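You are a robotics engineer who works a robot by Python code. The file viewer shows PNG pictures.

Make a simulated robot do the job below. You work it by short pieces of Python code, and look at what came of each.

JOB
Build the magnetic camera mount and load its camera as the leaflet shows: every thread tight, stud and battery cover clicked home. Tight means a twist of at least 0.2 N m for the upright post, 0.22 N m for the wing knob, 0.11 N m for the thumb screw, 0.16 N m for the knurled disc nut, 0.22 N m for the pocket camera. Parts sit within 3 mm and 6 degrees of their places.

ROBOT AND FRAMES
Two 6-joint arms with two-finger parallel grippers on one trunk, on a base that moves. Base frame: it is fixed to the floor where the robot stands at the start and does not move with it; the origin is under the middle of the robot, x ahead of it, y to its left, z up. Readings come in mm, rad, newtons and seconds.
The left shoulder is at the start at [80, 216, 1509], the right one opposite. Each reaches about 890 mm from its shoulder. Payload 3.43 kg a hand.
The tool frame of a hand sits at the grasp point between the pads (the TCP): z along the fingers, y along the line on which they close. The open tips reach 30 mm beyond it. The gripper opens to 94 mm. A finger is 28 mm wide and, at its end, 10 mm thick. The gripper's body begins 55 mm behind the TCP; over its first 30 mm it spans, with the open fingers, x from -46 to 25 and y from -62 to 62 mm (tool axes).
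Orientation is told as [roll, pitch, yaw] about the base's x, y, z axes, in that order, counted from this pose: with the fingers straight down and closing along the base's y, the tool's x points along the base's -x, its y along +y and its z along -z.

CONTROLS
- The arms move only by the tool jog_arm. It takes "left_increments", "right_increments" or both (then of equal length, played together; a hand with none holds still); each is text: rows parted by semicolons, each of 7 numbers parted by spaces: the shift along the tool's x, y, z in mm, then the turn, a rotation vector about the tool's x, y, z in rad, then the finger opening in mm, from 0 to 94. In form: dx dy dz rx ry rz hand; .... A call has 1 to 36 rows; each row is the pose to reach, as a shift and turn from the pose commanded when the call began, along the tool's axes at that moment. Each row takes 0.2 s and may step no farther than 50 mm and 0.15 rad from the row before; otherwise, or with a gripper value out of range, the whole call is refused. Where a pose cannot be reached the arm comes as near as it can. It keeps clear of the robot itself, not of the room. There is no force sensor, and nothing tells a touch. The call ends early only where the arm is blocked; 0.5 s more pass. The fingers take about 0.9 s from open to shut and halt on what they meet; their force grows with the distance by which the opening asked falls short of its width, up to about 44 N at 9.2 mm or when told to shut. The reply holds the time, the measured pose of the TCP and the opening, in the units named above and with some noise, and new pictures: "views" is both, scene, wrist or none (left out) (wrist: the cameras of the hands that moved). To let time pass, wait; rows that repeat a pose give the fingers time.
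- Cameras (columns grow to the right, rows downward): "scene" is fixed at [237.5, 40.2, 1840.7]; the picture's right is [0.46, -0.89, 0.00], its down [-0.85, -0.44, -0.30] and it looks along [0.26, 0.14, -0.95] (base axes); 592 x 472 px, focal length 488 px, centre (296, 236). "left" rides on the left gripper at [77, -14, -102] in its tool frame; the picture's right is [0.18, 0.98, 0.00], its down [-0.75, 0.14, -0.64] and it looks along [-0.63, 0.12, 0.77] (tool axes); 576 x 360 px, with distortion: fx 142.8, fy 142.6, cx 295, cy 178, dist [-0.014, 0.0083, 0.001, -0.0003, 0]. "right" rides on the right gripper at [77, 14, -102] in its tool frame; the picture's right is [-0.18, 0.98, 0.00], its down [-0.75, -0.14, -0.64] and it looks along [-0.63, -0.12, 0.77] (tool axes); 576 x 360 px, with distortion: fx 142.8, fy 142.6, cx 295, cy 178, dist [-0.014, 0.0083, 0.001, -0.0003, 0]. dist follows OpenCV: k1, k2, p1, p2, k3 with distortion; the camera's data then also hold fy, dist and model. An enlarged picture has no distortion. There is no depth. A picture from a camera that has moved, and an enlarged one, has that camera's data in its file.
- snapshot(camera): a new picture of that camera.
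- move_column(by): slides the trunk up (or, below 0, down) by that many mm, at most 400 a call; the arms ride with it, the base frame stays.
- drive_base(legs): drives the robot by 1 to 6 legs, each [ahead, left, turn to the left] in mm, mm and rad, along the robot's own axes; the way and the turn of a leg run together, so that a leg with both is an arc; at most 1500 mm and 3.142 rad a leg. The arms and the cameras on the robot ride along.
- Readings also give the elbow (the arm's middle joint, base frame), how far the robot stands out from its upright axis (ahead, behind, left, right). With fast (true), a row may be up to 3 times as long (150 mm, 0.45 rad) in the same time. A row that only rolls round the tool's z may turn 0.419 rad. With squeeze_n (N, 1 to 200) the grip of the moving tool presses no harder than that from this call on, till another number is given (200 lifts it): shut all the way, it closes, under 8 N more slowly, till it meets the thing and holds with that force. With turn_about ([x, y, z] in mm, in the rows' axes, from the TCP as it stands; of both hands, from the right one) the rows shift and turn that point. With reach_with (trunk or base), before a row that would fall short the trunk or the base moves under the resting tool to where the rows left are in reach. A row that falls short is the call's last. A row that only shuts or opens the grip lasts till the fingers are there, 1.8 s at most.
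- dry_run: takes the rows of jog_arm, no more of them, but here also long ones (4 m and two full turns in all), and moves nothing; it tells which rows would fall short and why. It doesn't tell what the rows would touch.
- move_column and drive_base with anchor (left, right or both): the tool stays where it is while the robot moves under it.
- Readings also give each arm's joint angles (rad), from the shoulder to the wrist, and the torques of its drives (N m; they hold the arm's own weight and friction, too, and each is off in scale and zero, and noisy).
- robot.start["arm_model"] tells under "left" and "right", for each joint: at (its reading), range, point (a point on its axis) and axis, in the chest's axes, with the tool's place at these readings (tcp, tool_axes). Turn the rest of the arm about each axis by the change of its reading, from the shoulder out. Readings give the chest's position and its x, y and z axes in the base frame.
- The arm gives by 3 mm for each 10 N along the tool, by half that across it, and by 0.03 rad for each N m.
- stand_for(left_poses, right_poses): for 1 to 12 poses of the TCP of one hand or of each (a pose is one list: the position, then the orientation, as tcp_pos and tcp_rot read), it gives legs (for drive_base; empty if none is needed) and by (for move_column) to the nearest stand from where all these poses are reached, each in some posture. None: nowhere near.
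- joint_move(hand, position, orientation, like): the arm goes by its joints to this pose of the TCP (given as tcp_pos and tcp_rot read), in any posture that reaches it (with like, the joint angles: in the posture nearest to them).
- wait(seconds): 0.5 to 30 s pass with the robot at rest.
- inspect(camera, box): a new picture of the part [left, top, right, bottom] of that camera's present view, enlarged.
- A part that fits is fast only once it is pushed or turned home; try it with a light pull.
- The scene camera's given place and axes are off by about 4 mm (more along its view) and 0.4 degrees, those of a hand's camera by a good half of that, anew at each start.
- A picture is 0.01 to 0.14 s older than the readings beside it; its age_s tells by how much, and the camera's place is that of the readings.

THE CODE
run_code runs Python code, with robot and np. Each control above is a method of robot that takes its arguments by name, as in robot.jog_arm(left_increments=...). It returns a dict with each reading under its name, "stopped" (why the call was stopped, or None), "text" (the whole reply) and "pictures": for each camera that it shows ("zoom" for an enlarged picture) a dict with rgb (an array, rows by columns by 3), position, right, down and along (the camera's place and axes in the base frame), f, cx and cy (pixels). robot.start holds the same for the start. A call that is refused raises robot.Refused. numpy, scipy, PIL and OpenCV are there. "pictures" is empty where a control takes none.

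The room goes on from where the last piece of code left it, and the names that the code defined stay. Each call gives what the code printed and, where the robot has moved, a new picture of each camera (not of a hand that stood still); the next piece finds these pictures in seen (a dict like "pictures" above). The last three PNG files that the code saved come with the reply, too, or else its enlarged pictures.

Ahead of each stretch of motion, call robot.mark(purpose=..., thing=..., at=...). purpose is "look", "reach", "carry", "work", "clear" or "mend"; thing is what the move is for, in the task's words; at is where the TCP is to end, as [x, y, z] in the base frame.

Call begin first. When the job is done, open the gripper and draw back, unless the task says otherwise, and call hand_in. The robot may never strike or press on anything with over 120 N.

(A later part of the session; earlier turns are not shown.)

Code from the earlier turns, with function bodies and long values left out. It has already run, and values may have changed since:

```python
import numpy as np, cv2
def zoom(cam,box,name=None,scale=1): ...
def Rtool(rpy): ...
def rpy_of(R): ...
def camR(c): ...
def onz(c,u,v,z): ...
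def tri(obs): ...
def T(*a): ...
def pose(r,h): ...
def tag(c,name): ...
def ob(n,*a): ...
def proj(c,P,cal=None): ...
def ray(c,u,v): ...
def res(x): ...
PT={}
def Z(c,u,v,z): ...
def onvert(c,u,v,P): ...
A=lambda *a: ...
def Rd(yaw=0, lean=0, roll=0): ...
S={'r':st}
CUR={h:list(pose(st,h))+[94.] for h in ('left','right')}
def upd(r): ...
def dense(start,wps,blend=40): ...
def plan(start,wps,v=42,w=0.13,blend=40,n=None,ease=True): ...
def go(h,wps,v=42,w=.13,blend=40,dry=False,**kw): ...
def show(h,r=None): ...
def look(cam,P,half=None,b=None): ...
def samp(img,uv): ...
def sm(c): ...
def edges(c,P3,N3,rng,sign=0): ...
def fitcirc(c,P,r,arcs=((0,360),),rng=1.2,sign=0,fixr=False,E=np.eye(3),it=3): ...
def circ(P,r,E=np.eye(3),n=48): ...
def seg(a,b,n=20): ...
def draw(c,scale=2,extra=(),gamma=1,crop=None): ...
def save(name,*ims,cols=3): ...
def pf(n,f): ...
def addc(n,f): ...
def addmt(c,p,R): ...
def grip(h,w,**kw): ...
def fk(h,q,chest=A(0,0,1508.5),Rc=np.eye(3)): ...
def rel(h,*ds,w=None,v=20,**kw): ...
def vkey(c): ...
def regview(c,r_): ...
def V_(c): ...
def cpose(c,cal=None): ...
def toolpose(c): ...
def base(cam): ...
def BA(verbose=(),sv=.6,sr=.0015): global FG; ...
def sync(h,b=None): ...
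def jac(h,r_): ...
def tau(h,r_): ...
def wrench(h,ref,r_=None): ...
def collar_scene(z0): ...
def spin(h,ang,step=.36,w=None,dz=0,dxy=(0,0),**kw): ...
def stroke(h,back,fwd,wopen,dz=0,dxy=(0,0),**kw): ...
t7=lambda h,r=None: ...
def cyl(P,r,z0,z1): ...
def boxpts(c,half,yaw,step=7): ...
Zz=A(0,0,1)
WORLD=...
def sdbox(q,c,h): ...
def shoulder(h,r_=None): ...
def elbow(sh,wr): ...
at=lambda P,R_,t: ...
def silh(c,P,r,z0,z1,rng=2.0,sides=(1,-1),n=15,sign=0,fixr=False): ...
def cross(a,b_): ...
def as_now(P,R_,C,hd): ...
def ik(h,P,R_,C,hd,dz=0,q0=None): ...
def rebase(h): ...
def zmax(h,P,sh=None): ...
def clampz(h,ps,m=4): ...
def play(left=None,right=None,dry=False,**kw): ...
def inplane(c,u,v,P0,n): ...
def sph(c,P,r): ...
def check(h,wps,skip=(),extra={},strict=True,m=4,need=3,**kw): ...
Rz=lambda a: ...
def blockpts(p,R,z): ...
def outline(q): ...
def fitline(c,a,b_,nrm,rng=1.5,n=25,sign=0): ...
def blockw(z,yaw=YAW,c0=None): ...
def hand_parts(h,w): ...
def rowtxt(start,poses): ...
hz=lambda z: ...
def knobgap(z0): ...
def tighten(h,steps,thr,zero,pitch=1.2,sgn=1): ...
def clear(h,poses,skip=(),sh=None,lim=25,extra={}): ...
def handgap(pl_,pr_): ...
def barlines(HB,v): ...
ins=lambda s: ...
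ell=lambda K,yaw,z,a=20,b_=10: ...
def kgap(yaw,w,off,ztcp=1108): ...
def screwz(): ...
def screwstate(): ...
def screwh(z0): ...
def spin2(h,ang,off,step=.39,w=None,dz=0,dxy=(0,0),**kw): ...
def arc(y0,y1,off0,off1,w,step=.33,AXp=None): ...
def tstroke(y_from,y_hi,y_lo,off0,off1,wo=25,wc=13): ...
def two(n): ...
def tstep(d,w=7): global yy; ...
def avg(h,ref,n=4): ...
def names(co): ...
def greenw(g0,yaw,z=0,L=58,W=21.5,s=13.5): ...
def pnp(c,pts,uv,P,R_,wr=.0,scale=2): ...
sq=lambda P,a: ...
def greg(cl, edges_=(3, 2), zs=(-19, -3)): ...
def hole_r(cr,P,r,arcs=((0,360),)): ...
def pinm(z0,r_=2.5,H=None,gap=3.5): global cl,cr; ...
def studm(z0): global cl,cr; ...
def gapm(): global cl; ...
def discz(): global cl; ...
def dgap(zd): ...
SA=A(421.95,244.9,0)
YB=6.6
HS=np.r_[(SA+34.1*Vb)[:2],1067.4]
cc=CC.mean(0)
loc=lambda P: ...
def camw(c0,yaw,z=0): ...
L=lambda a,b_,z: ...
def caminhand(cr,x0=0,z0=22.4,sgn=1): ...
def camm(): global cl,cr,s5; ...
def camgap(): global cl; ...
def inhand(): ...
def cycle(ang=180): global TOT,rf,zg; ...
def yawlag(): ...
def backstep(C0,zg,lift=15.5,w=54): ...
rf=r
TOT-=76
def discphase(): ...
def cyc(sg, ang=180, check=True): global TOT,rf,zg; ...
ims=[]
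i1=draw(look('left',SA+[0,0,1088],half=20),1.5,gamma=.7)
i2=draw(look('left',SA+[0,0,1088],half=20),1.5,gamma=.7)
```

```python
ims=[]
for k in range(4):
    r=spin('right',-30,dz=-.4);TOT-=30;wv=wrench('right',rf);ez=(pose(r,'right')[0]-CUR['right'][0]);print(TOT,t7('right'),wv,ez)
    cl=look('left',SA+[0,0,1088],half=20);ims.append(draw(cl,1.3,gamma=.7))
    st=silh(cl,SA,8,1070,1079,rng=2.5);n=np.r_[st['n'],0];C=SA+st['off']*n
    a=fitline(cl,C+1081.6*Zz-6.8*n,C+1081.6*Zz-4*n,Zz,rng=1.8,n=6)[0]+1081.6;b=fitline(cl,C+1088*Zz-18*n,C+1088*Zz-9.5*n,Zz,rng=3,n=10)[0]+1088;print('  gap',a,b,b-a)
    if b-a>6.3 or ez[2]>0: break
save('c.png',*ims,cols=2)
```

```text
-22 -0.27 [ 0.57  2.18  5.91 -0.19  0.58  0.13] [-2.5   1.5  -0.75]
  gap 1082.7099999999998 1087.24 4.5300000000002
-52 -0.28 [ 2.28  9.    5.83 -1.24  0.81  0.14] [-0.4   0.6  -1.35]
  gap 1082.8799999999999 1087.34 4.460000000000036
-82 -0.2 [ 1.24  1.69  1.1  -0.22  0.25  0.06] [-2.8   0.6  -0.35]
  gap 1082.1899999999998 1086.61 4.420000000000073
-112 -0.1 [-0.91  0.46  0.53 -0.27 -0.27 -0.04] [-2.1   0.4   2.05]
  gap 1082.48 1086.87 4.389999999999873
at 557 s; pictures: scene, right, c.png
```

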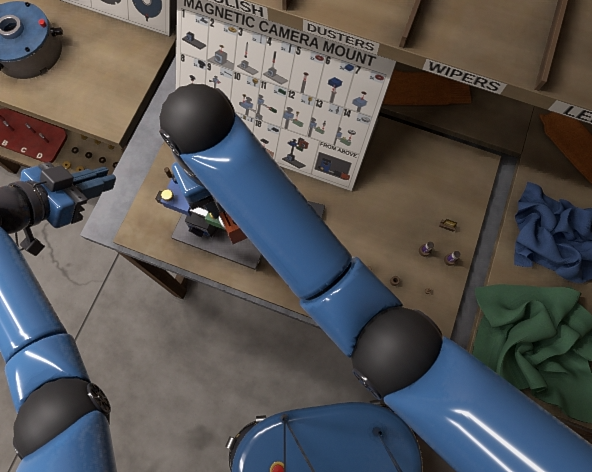

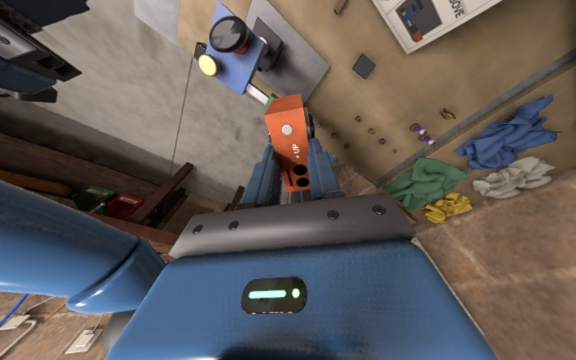

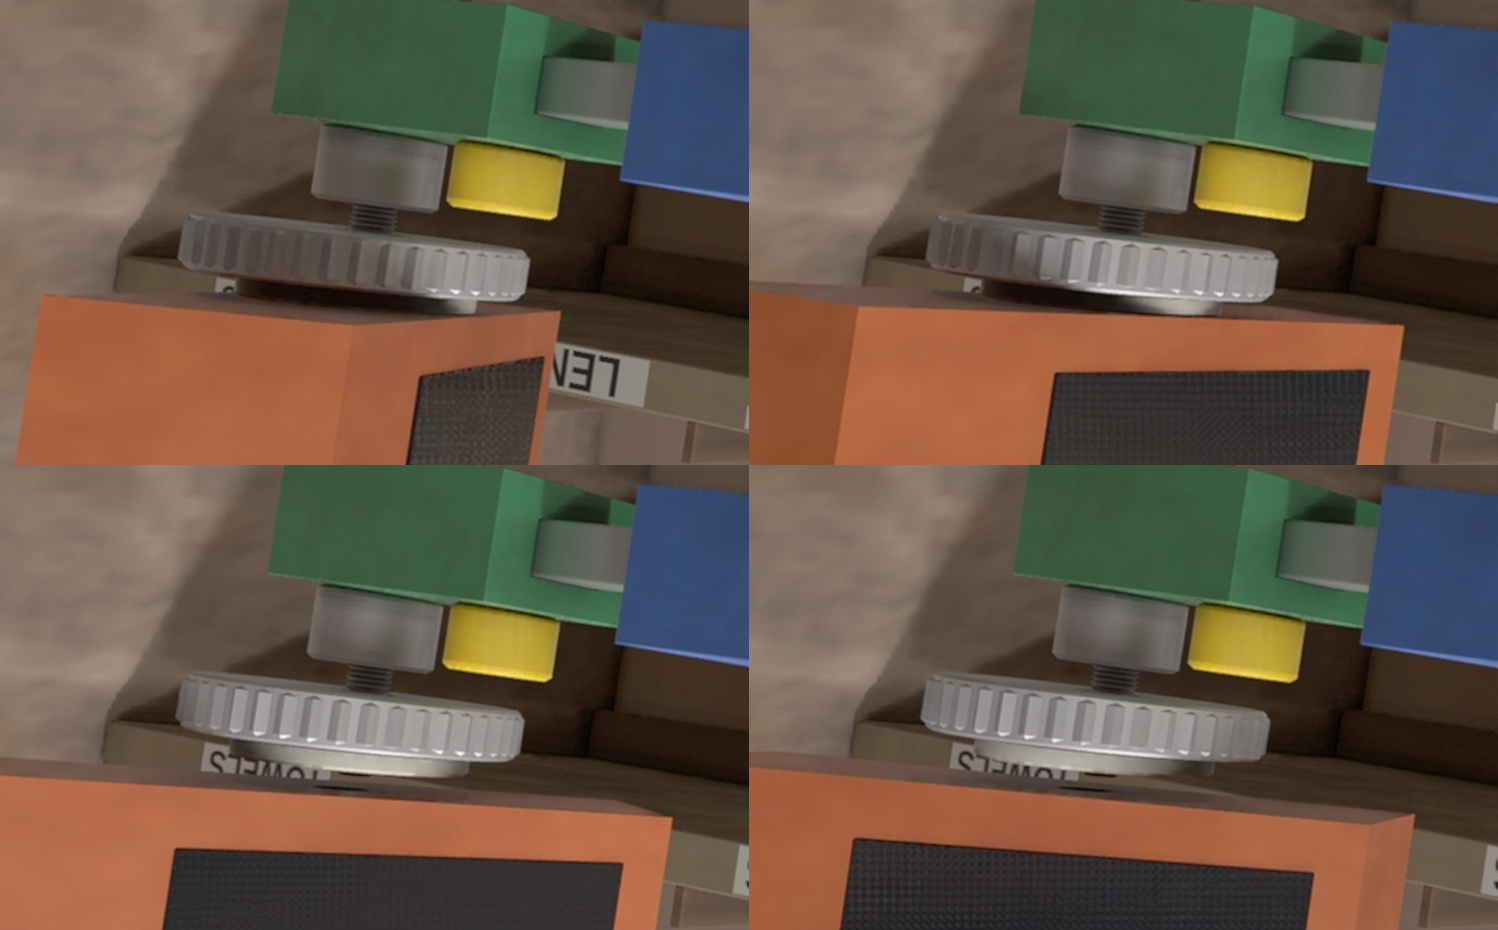

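```python
p,R,w=CUR['right'];print(p,np.degrees(np.arctan2(R[1,0],R[0,0])));inhand()
WORLD['discon']=np.r_[cyl(SA,21,1086,1097),cyl(SA,15,1097,1100)]
Rp=Rd(197,0);Pc=np.r_[cc[:2]+[.5,.5],932.0]
robot.mark(purpose='mend',thing='pocket camera',at=list(np.round(Pc,1)))
wps=[(p+[0,0,12],R,0,8),(A(505,228,1197),Rd(222,0),0,40),(A(560,130,1080),Rd(203,0),0,50),(Pc+[0,0,50],Rp,0,20),(Pc+[0,0,8],Rp,0)]
ps=check('right',wps,extra={'cambody':[(A(0,0,52.4),A(45,24,30))]},skip=('bar',),need=2,m=3,v=36)
r=play(right=ps);show('right');rfree=r
r=go('right',[(Pc,Rp,0)],v=3);show('right');print(wrench('right',rfree))
cl=look('left',cc-[0,0,45],half=30);save('d.png',draw(cl,1.5))
```

```text
[ 422.9   245.   1186.55] 53.59999999999997
[array([-0.23, -0.02]), array([-0.58, -0.  ]), array([ 0.1 , -0.01]), array([-0.14, -0.02])]
top z in tool 21.9 x -0.11 y 0.04
clearance (51 rows): {('studon', 'cambody'): (5.5, 0), ('discon', 'cambody'): (8.5, 0)}
every row is in reach
right t 559.5 pos [575.2  91.4 942.9] err [-0.92  0.4   2.9 ] rot err deg [-0.27  0.1  -0.29] w 31.2 
  q [-0.257, 0.667, 0.0, 0.712, -0.002, -1.384, -2.566] tau [0.33, 22.36, 0.46, 4.76, -0.08, 0.18, -0.16] chest z 1506.7
right t 560.8 pos [572.5  90.2 939.7] err [-3.62 -0.8   7.7 ] rot err deg [ 0.02 -0.05 -0.35] w 31.0 
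  q [-0.257, 0.668, 0.0, 0.696, 0.002, -1.365, -2.566] tau [1.41, 18.83, -0.08, 2.68, -0.27, 1.52, -0.15] chest z 1506.7
[  5.86   3.95 -13.26   0.08   0.19  -0.01]
at 561 s; pictures: scene, right, d.png
```

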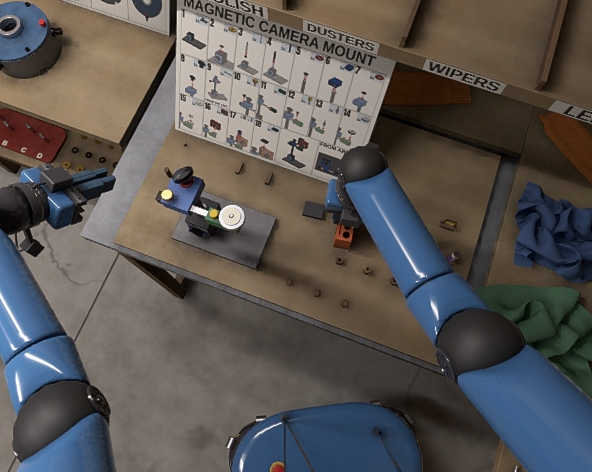

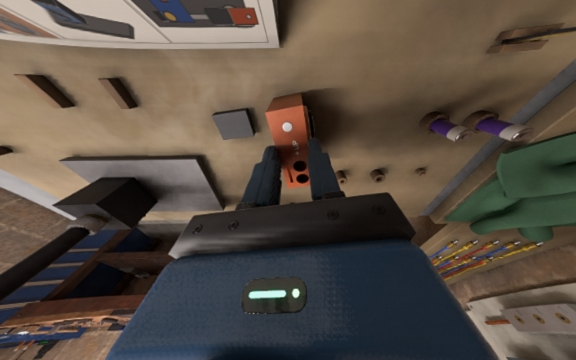

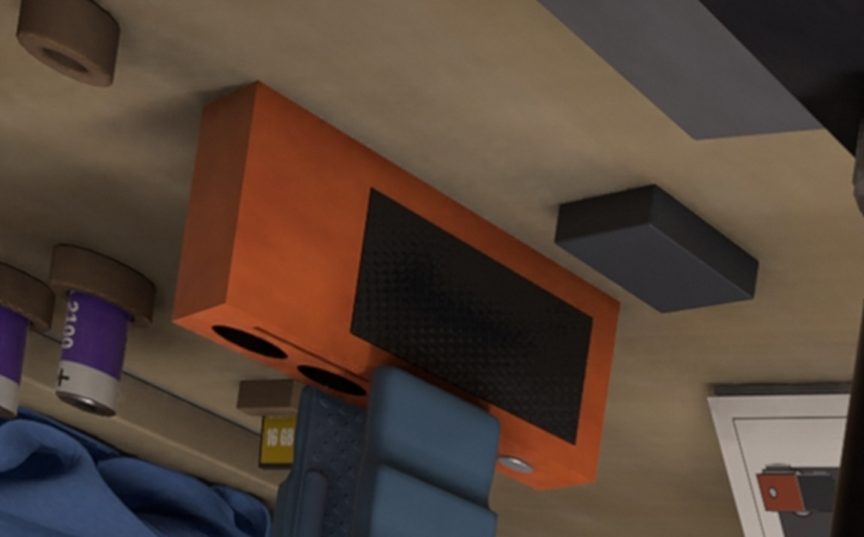

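```python
r=rel('right',A(0,0,16),v=8);show('right');print(wrench('right',rfree))
cands=[(k,v) for k,v in globals().items() if isinstance(v,dict) and 'rgb' in v and 'name' in v]
out=[]
for k_,v in cands:
    try:
        t=V_(v).get('t',0);uv=proj(v,A(575.6,90.5,855));o,Rc=cpose(v)
        if (A(575.6,90.5,855)-o)@Rc[:,2]>0 and 0<uv[0]<v['rgb'].shape[1] and 0<uv[1]<v['rgb'].shape[0] and t>410: print(k_,v['name'],t,uv,v['f']);out.append(v)
    except Exception as ex_: pass
if out: save('a.png',*[draw(v,2,[circ(A(575.6,90.5,851.5),25)],crop=(A(575.6,90.5,855),200)) for v in out[:8]],cols=4)
```

```text
right t 562.0 pos [573.5  90.1 949.2] err [-2.62 -0.9   1.2 ] rot err deg [ 0.1   0.27 -0.47] w 31.0 
  q [-0.257, 0.644, 0.0, 0.777, 0.003, -1.421, -2.567] tau [0.36, 22.84, 0.23, 4.45, -0.06, 0.4, -0.15] chest z 1507.3
[ 2.49  2.87 -2.22 -0.41  0.38 -0.01]
bl left 475.9 [172.5   76.98] 142.8
cl left 560.8 [291.68 154.12] 841.8
br right 488.8 [251.03 148.5 ] 142.8
at 562 s; pictures: scene, right, a.png
```

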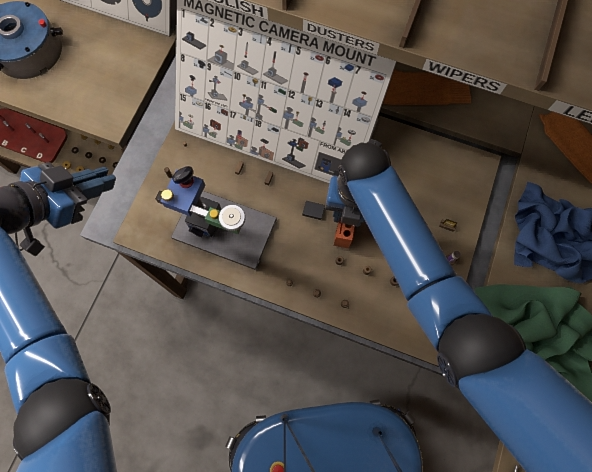

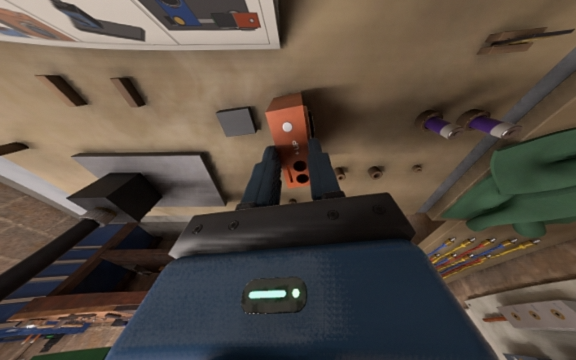

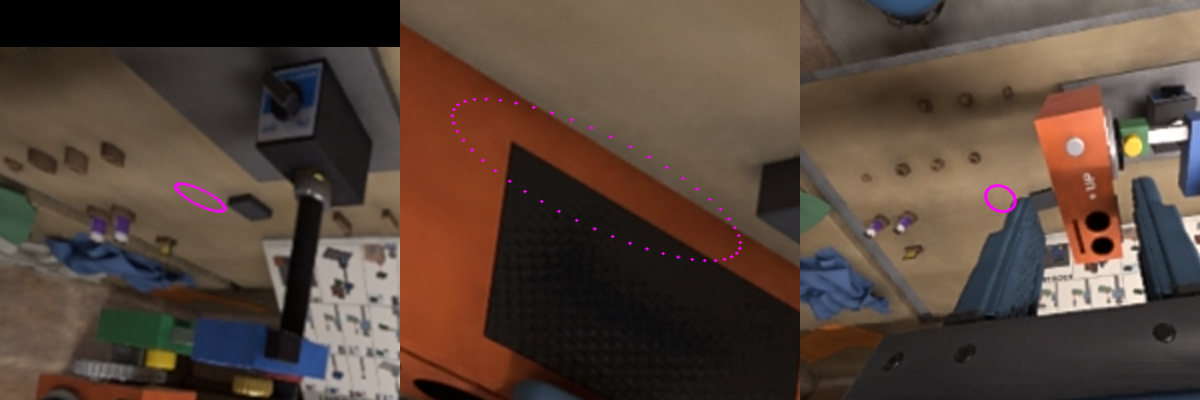

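```python
cl_old=cl
cl=look('left',cc-[0,0,35],half=30);cs=look('scene',A(565,110,890),half=20);br=base('right');tp,tR=toolpose(br);Ct=tp+tR@A(0,0,22)
cy=np.degrees(np.arctan2(tR[1,0],tR[0,0]))
cov=[PT['coverBL'],PT['coverFL'],PT['coverFL']+PT['coverBR']-PT['coverBL'],PT['coverBR']]
box=outline(camw(Ct,cy))+outline(camw(Ct,cy,-60))+outline(cov)
cr=look('right',A(575,130,880),half=80,b=br)
print(Ct)
save('b.png',draw(cl,1.5,box),draw(cs,1.2,box),draw(cr,1.5,box),cols=2)
```

```text
[573.43  89.99 927.28]
at 562 s; pictures: b.png
```

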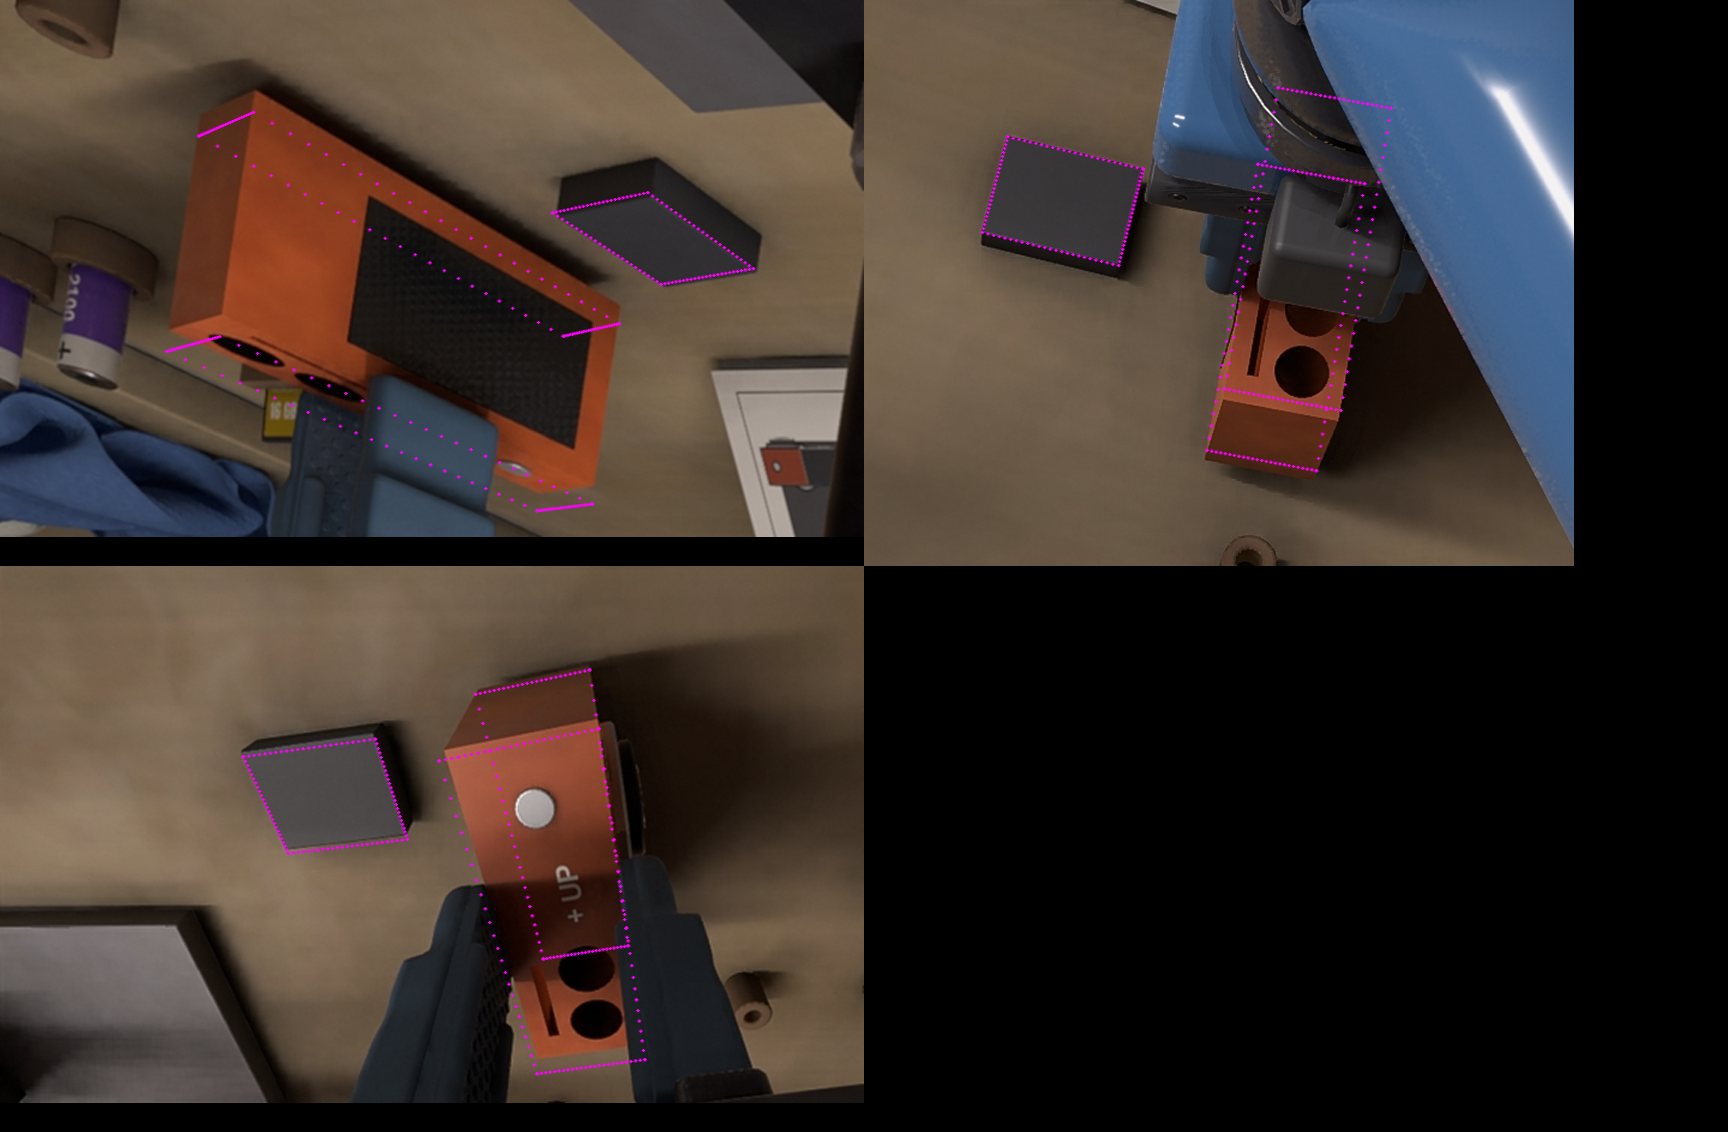

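```python
r=rel('right',A(0,0,-6),A(0,0,-9.8),v=3);show('right');print(wrench('right',rfree))
p,R,w=CUR['right'];r=play(right=[(p,R,46)])
cl=look('left',SA+[0,0,1085],half=20);s1=look('scene',A(420,280,1080));cs=look('scene',A(565,110,890),half=20)
save('c.png',draw(cl,1.6,gamma=.7),draw(s1,1.3,outline(greenw(HS,YB,W=22,s=14))+outline(blockw(1071.3,YB))),cols=2)
```

```text
right t 563.3 pos [572.3  91.6 940.7] err [-3.82  0.6   2.5 ] rot err deg [ 0.13  0.16 -0.47] w 31.0 
  q [-0.257, 0.661, 0.0, 0.712, 0.003, -1.374, -2.567] tau [0.71, 23.13, 0.09, 4.48, -0.09, 0.39, -0.13] chest z 1507.3
[ 3.37  3.01 -2.31 -0.47  0.54 -0.03]
at 564 s; pictures: scene, right, c.png
```

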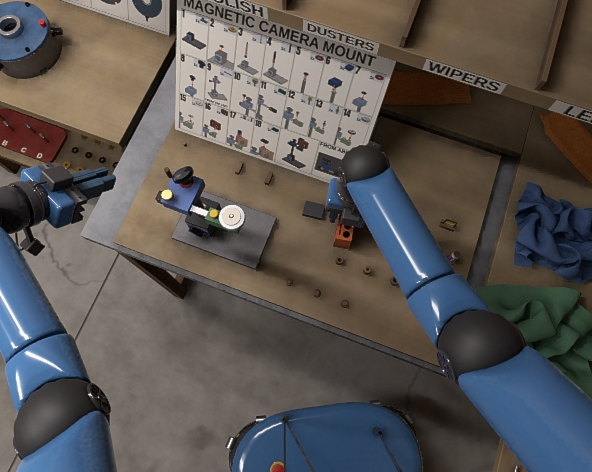

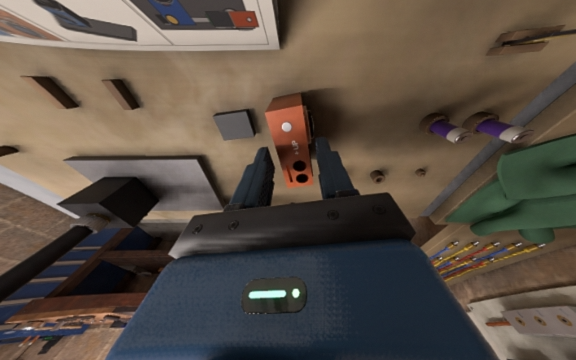

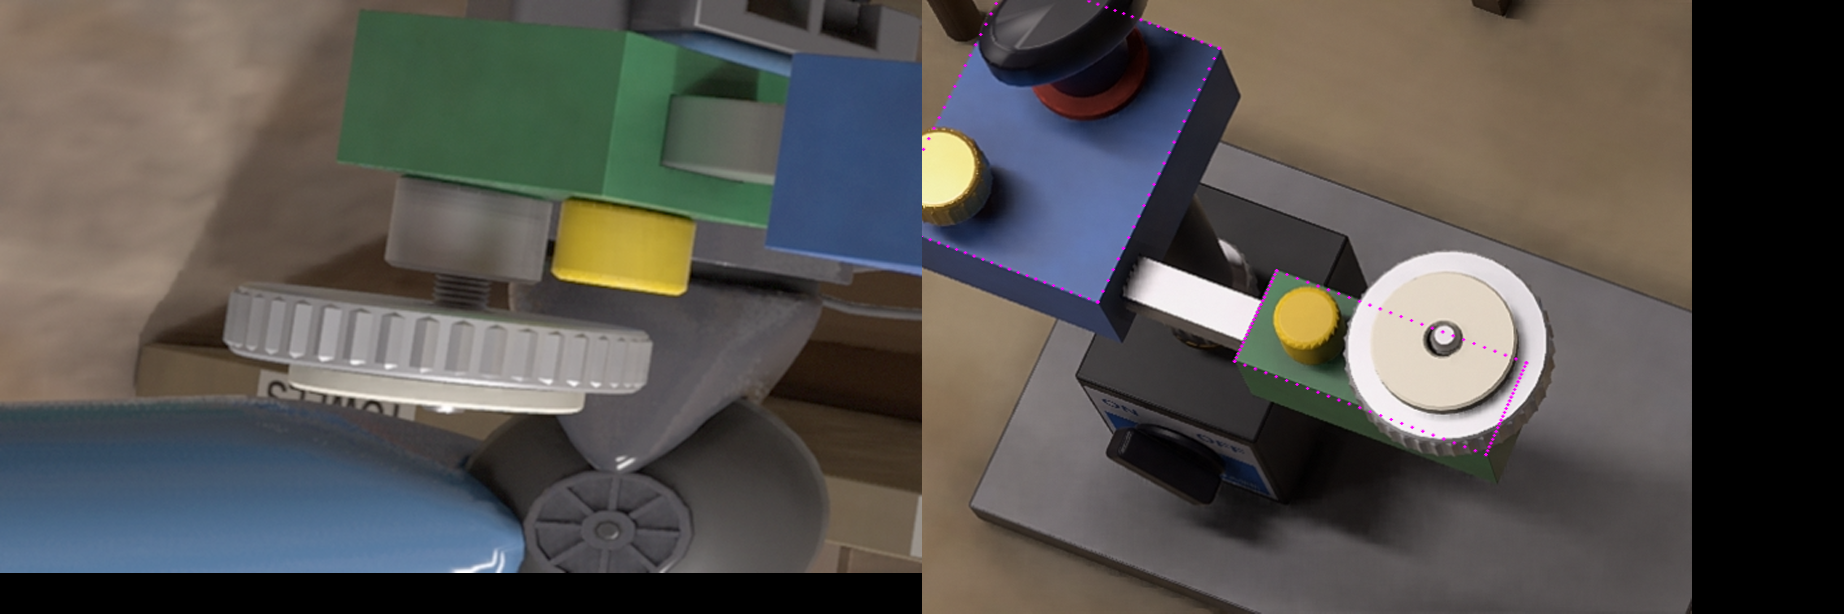

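```python
WORLD['camera']=boxpts(A(572.5,90.5,881.8),A(45,24,30),17)
p,R,w=CUR['right'];Rk=Rd(230,0);Pd=A(422.9,245.0,1119.5)
robot.mark(purpose='mend',thing='knurled disc nut',at=list(np.round(Pd,1)))
wps=[(p+[0,0,50],R,50,30),(A(525,195,1110),Rd(215,0),52,40),(A(480,238,1146),Rd(226,0),54,25),(Pd+[0,0,24],Rk,54,14),(Pd,Rk,54)]
ps=check('right',wps,skip=('bar','camera'),need=2,m=3)
r=play(right=ps);show('right');rf=r
br=base('right');cr=look('right',SA+[0,0,1097],half=28,b=br);tp,tR=toolpose(cr)
fd=fitcirc(cr,SA+[0,0,1096.7],20.3,rng=2,fixr=True);print((fd['P']-tp)@tR,fd['P'])
cl=look('left',SA+[0,0,1088],half=25)
save('d.png',draw(cr,1.5),draw(cl,1.5,gamma=.7),cols=2)
```

```text
clearance (47 rows): {('discon', 'finger'): (5.7, 46), ('studon', 'finger'): (11.8, 39), ('pinon', 'finger'): (10.1, 46), ('greenon', 'finger'): (22.0, 46)}
every row is in reach
right t 567.5 pos [ 421.3  245.6 1120.4] err [-1.6  0.6  0.9] rot err deg [ 0.15  0.09 -0.46] w 54.2 
  q [-0.616, 0.848, 0.0, 0.935, 0.002, -1.782, -2.782] tau [0.46, 25.63, 0.21, 4.75, -0.02, 0.41, -0.24] chest z 1507.3
[ 0.95  1.03 23.71] [ 422.67  245.27 1096.7 ]
at 567 s; pictures: scene, right, d.png
```

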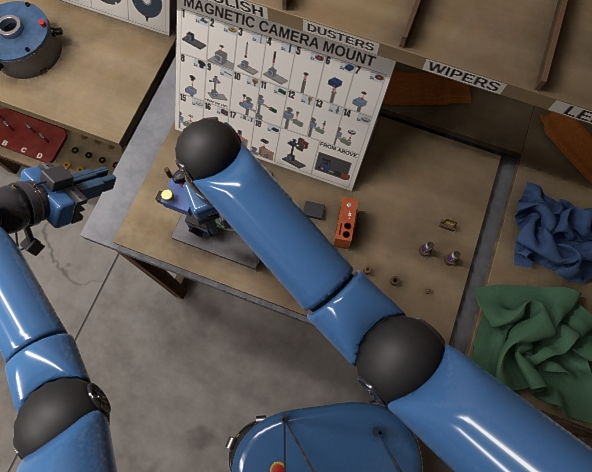

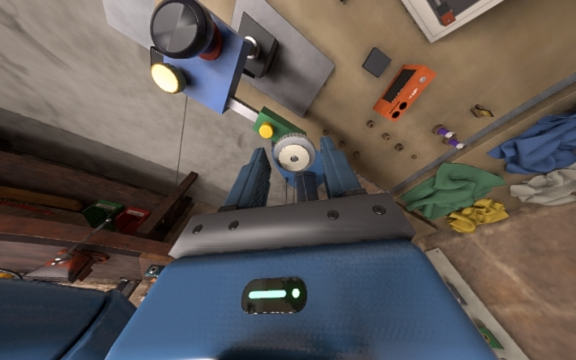

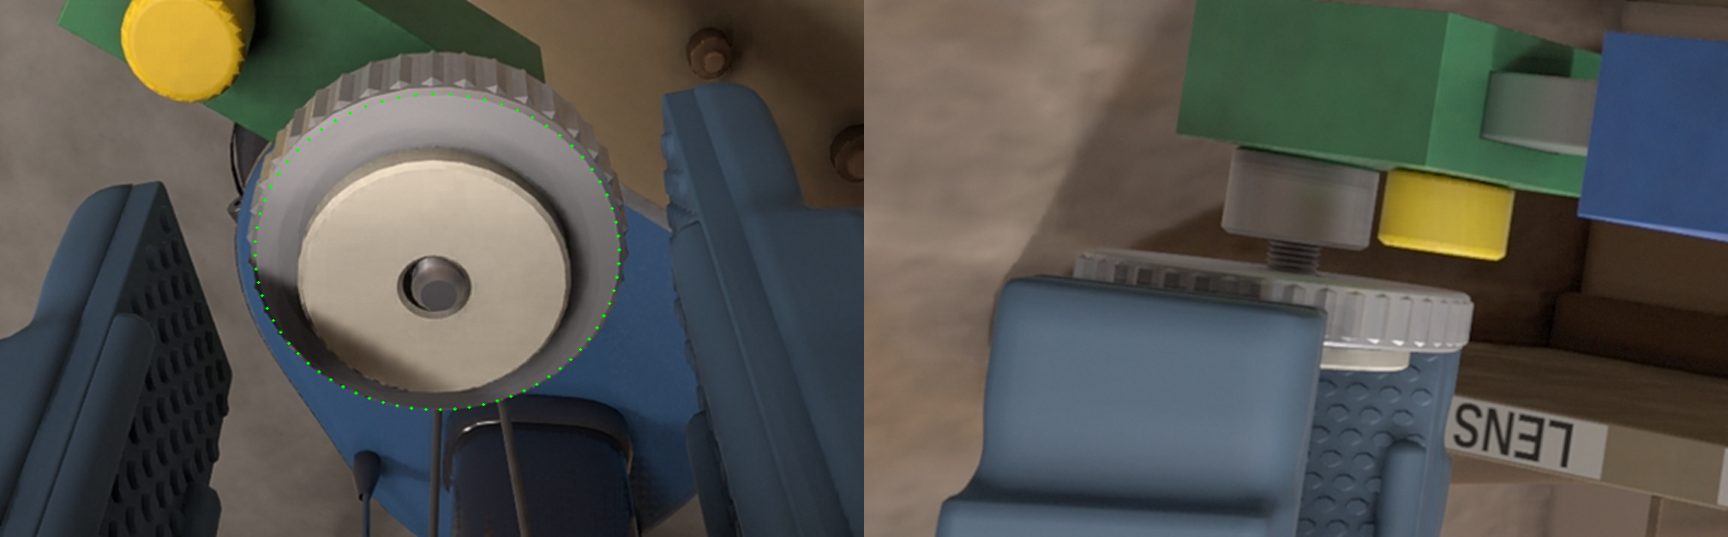

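```python
p,R,w=CUR['right'];p=p+[.9,-.2,0]
r=play(right=[(p,R,48)]);r=grip('right',0);show('right')
r=rel('right',A(0,0,-2.2),v=2);print(wrench('right',rf))
DT_=0
r=spin('right',328,step=.39,dz=-.5);DT_+=328;show('right');print(wrench('right',rf))
def dgap2(zd):
    cl=look('left',SA+[0,0,1085],half=20);st=silh(cl,SA,8,1070,1079,rng=2.5);n=np.r_[st['n'],0];C=SA+st['off']*n
    a=fitline(cl,C+1082*Zz-6.8*n,C+1082*Zz-4*n,Zz,rng=1.3,n=6)[0]+1082;b=fitline(cl,C+zd*Zz-18*n,C+zd*Zz-9.5*n,Zz,rng=2,n=10)[0]+zd;print('  gap',a,b,b-a);return draw(cl,1.5,gamma=.7)
save('a.png',dgap2(1085.7))
```

```text
right t 569.7 pos [ 421.3  246.3 1120.7] err [-2.5  1.5  1.2] rot err deg [ 0.03  0.12 -0.46] w 41.1 
  q [-0.614, 0.85, 0.0, 0.93, 0.002, -1.782, -2.784] tau [0.5, 25.8, 0.64, 5.21, -0.01, 0.3, -0.16] chest z 1507.3
[-3.44 -5.68 -1.7   1.08 -0.69 -0.18]
right t 574.0 pos [ 421.9  246.5 1119.1] err [-1.9  1.7  1.3] rot err deg [ 0.03  0.23 -0.15] w 41.1 
  q [-0.613, 0.85, 0.0, 0.929, 0.005, -1.778, 2.937] tau [0.61, 26.56, 0.1, 4.91, -0.14, 0.55, -0.1] chest z 1507.0
[ 0.77  2.06  0.51 -0.32  0.02 -0.14]
  gap 1082.68 1086.07 3.3899999999998727
at 574 s; pictures: scene, right, a.png
```

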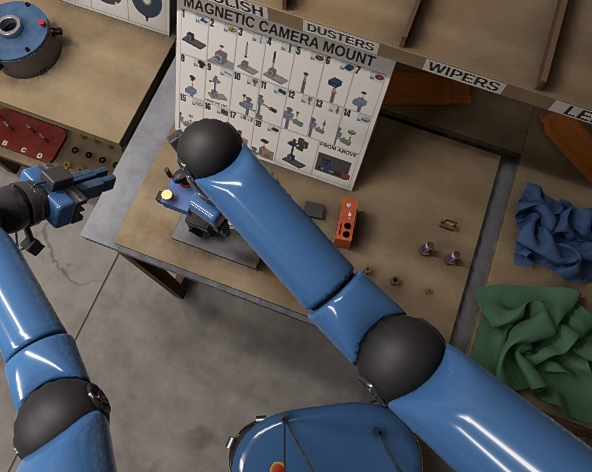

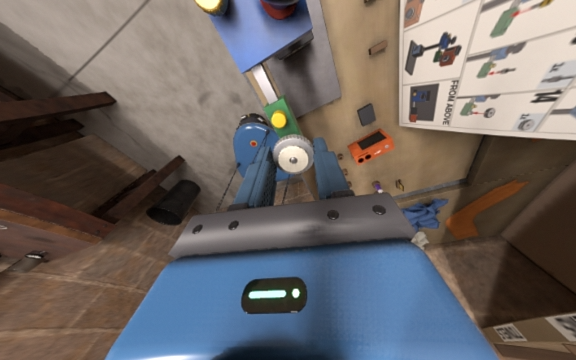

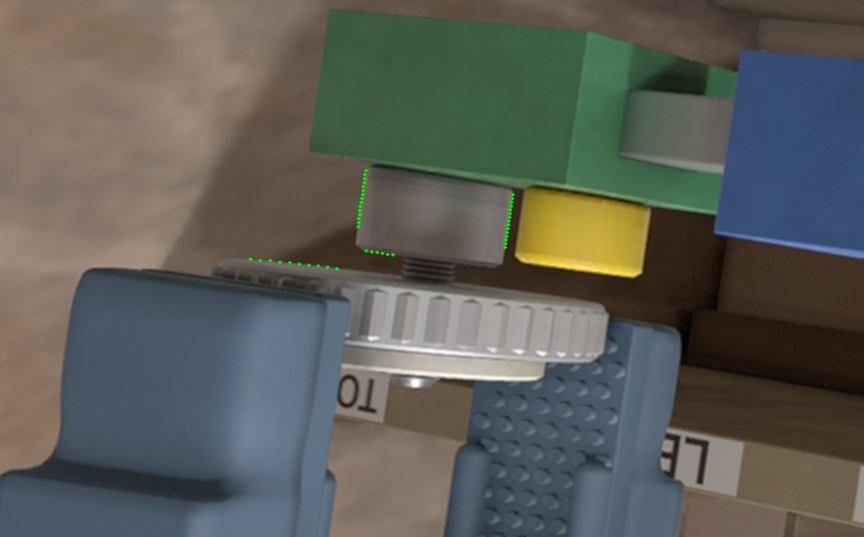

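```python
for k in range(3):
    r=stroke('right',334,334,50,dz=1.15);DT_+=334;print(DT_,pose(r,'right')[0],pose(r,'right')[0]-CUR['right'][0]);im=dgap2(1084.8-1.15*k)
    if t7('right')>.08: break
save('b.png',im)
```

```text
tau7 before/after -0.19 -0.12 w 41.1 wrench [-0.51  3.85 -0.92 -0.54 -0.23 -0.07]
662 [ 423.9  246.1 1118.5] [0.1  1.3  1.85]
  gap 1082.63 1084.84 2.209999999999809
tau7 before/after -0.07 -0.1 w 41.7 wrench [-1.34 -1.24  1.3  -0.03 -0.16  0.03]
996 [ 422.2  246.  1116.9] [-1.6  1.2  1.4]
  gap 1082.79 1083.9099999999999 1.1199999999998909
tau7 before/after -0.16 -0.08 w 42.0 wrench [ 0.85 -2.07  0.21  0.08 -0.18 -0.08]
1330 [ 421.6  245.5 1115.8] [-2.2   0.7   1.45]
  gap 1083.19 1082.4 -0.7899999999999636
at 603 s; pictures: scene, b.png
```

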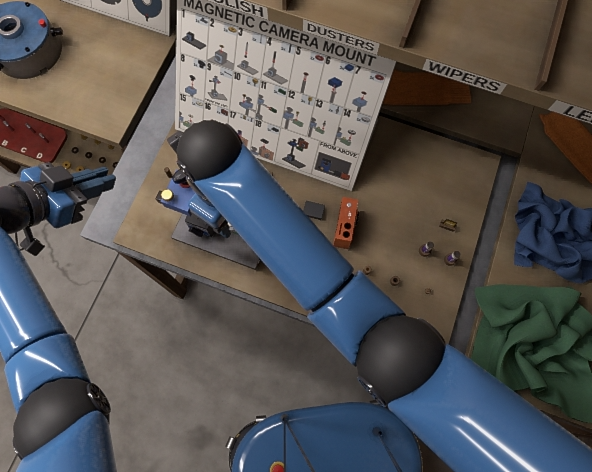

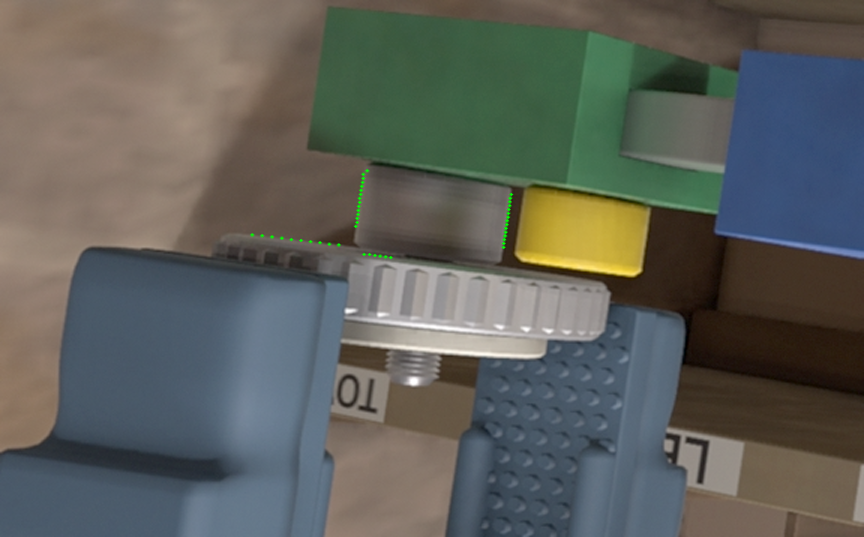

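```python
grip('right',50);spin('right',-320,step=.4,dxy=(-.3,0));rf=S['r'];print('zero',t7('right'))
r=grip('right',0)
r=spin('right',85,step=.39,dz=.3);DT_+=85;print(DT_,'tau %.2f'%(t7('right')+.14),'lag %.2f'%yawlag())
for a in (15,12,12,10,10,10,10,10):
    r=spin('right',a,dz=a/360*1.27);DT_+=a;tq=t7('right')+.14;print(DT_,'tau %.2f'%tq,'lag %.2f'%yawlag(),'w',r['right_width'],wrench('right',rf),pose(r,'right')[0]-CUR['right'][0])
    if tq>=.42: break
save('c.png',draw(look('left',SA+[0,0,1085],half=20),1.5,gamma=.7))
```

```text
zero -0.16
1415 tau 0.05 lag -0.35
1430 tau 0.02 lag -0.13 w 41.4 [-0.91  1.   -0.8  -0.25 -0.49 -0.04] [-0.5  1.1  2.2]
1442 tau 0.08 lag 0.01 w 41.4 [ 0.1  -1.3  -0.73  0.36 -0.13 -0.1 ] [-0.7   1.1   2.15]
1454 tau 0.11 lag 0.32 w 41.4 [ 1.5   0.82 -1.2  -0.08  0.14 -0.13] [-1.    1.1   2.19]
1464 tau 0.13 lag -0.17 w 40.6 [ 1.06 -0.08 -0.38 -0.01  0.23 -0.15] [-2.8   0.1   1.82]
1474 tau 0.19 lag 0.38 w 40.6 [ 2.43 -4.38 -0.36  0.71 -0.09 -0.21] [-3.    0.6   1.86]
1484 tau 0.26 lag 0.75 w 40.6 [ 3.91 -2.55 -0.9   0.26  0.12 -0.28] [-3.8   1.    2.19]
1494 tau 0.49 lag 1.07 w 41.0 [ 5.46 -0.3  -1.27 -0.03 -0.24 -0.51] [-4.7   2.4   2.03]
at 615 s; pictures: scene, right, c.png
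```

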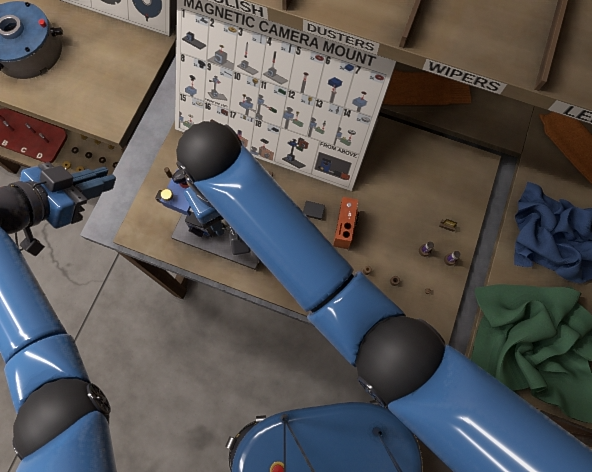

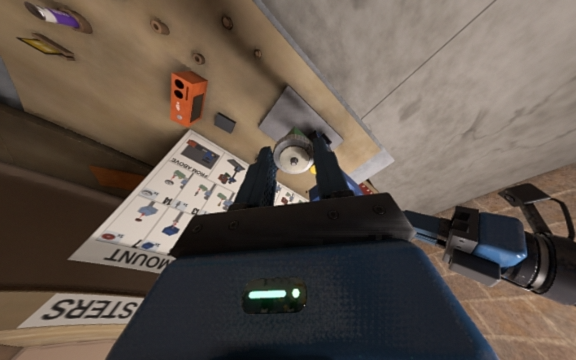

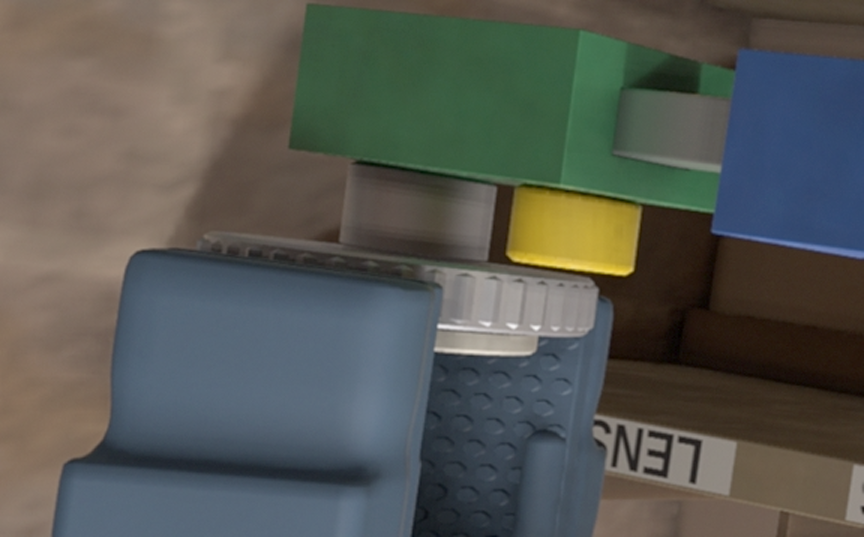

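```python
p,R,w=CUR['right'];R1=Rz(.8)@R
r=play(right=[(p+[-1.5,0,2],R1,0),(p+[-1.5,0,4],R1,0),(p+[-1.5,0,5.5],R1,0)]);show('right');print(wrench('right',rf))
save('d.png',draw(look('left',SA+[0,0,1078],half=20),1.8,gamma=.7))
```

```text
right t 615.4 pos [ 421.6  244.7 1116.6] err [-0.4  -0.1  -2.67] rot err deg [-0.26  0.02 -0.42] w 41.0 
  q [-0.618, 0.845, 0.0, 0.93, -0.002, -1.778, 0.206] tau [0.06, 32.13, 0.33, 7.23, -0.08, 0.0, -0.17] chest z 1508.0
[ 0.5   3.27  9.77 -1.04  0.18  0.01]
at 615 s; pictures: scene, d.png
```

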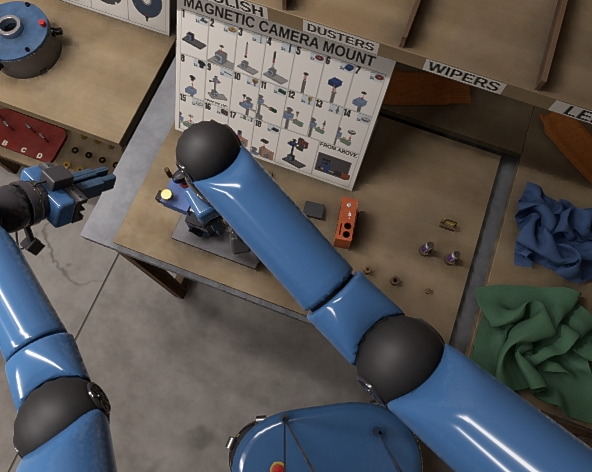

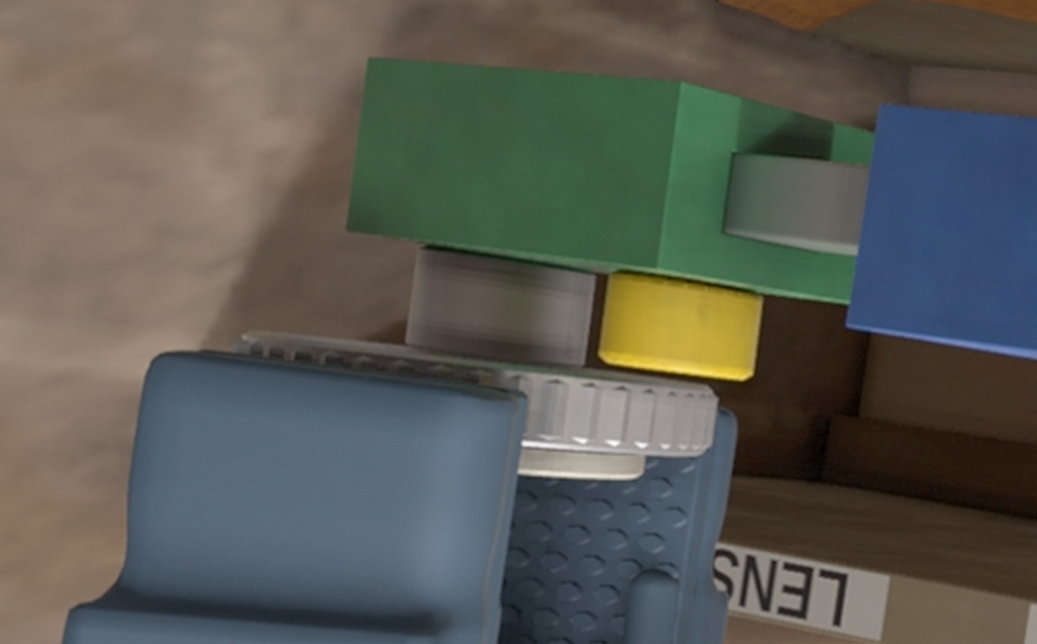

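```python
s3=look('scene',A(573,91,900),half=60)
def camfit(c,c0,yaw,rng=3.5):
    for it in range(2):
        q=camw(c0,yaw);X=Rz(yaw)@A(1,0,0);Y=Rz(yaw)@A(0,1,0)
        a=fitline(c,q[0]-3*Y,q[1]+3*Y,X,rng=rng);b=fitline(c,q[3]-3*Y,q[2]+3*Y,X,rng=rng);d=fitline(c,q[0]-5*X,q[3]+5*X,Y,rng=min(rng,2));e=fitline(c,q[1]-5*X,q[2]+5*X,Y,rng=min(rng,2))
        c0=c0+X*(a[0]+b[0])/2+Y*(d[0]+e[0])/2;yaw-=np.degrees((d[1]+e[1])/2/40);rng=1.
    print(c0,yaw,a,b,d,e);return c0,yaw
cc,CY=camfit(s3,A(573.5,91,911.8),16.7)
p,R,w=CUR['right']
robot.mark(purpose='clear',thing='knurled disc nut',at=list(np.round(p+[0,0,22],1)))
r=play(right=[(p-[0,0,3],R,52)])
WORLD['discon']=np.r_[cyl(SA,21,1081.4,1091.4),cyl(SA,15,1091,1094.4)]
ex=Rz(CY)@A(1,0,0);ey=Rz(CY)@A(0,1,0)
Rp=Rd(CY+180.4,0);Pc=np.r_[cc[:2]+A(2.6,.8,0)[:2],930.6]
wps=[(p+[0,0,24],R,52,12),(A(482,232,1146),Rd(85,0),50,30),(A(555,130,1070),Rd(150,0),50,50),(Pc+[0,0,65],Rp,48,20),(Pc+[0,0,14],Rp,46)]
ps=check('right',wps,skip=('camera','bar'),need=2,w=.14)
robot.mark(purpose='reach',thing='pocket camera',at=list(np.round(Pc,1)))
r=play(right=ps);show('right')
br=base('right');cr=look('right',cc,half=58,b=br);tp,tR=toolpose(cr);c2,y2=camfit(cr,cc,CY);print((c2-tp)@tR)
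s1=look('scene',A(420,280,1080));fst=fitcirc(s1,A(SA[0],SA[1],1091),20.3,rng=3);pf('disc (scene)',fst)
save('a.png',draw(cr,1.4),draw(s1,1.2,outline(greenw(HS,YB,W=22,s=14))+outline(blockw(1071.3,YB))),cols=2)
```

```text
[572.78  90.34 911.8 ] 16.72864788975654 [-0.01 -0.  ] [-0.   -0.01] [ 0.13 -0.01] [-0.14 -0.02]
clearance (73 rows): {('greenon', 'finger'): (23.2, 0), ('pinon', 'finger'): (13.1, 0), ('studon', 'finger'): (11.3, 7), ('discon', 'finger'): (4.9, 0)}
every row is in reach
right t 621.6 pos [571.3  90.8 947.4] err [-4.08 -0.34  2.8 ] rot err deg [-0.18  0.   -0.36] w 46.1 
  q [-0.26, 0.649, 0.0, 0.756, 0.0, -1.408, -2.567] tau [0.4, 21.54, 0.34, 4.92, -0.06, 0.2, -0.12] chest z 1508.2
[572.68  90.31 911.8 ] 16.71432394487827 [ 0.08 -0.01] [-0.02 -0.01] [ 0.04 -0.01] [-0.06  0.02]
[ 1.27  0.48 35.31]
disc (scene) [ 421.06  245.09 1091.  ] r 20.4 mad 0.052
at 622 s; pictures: scene, right, a.png
```

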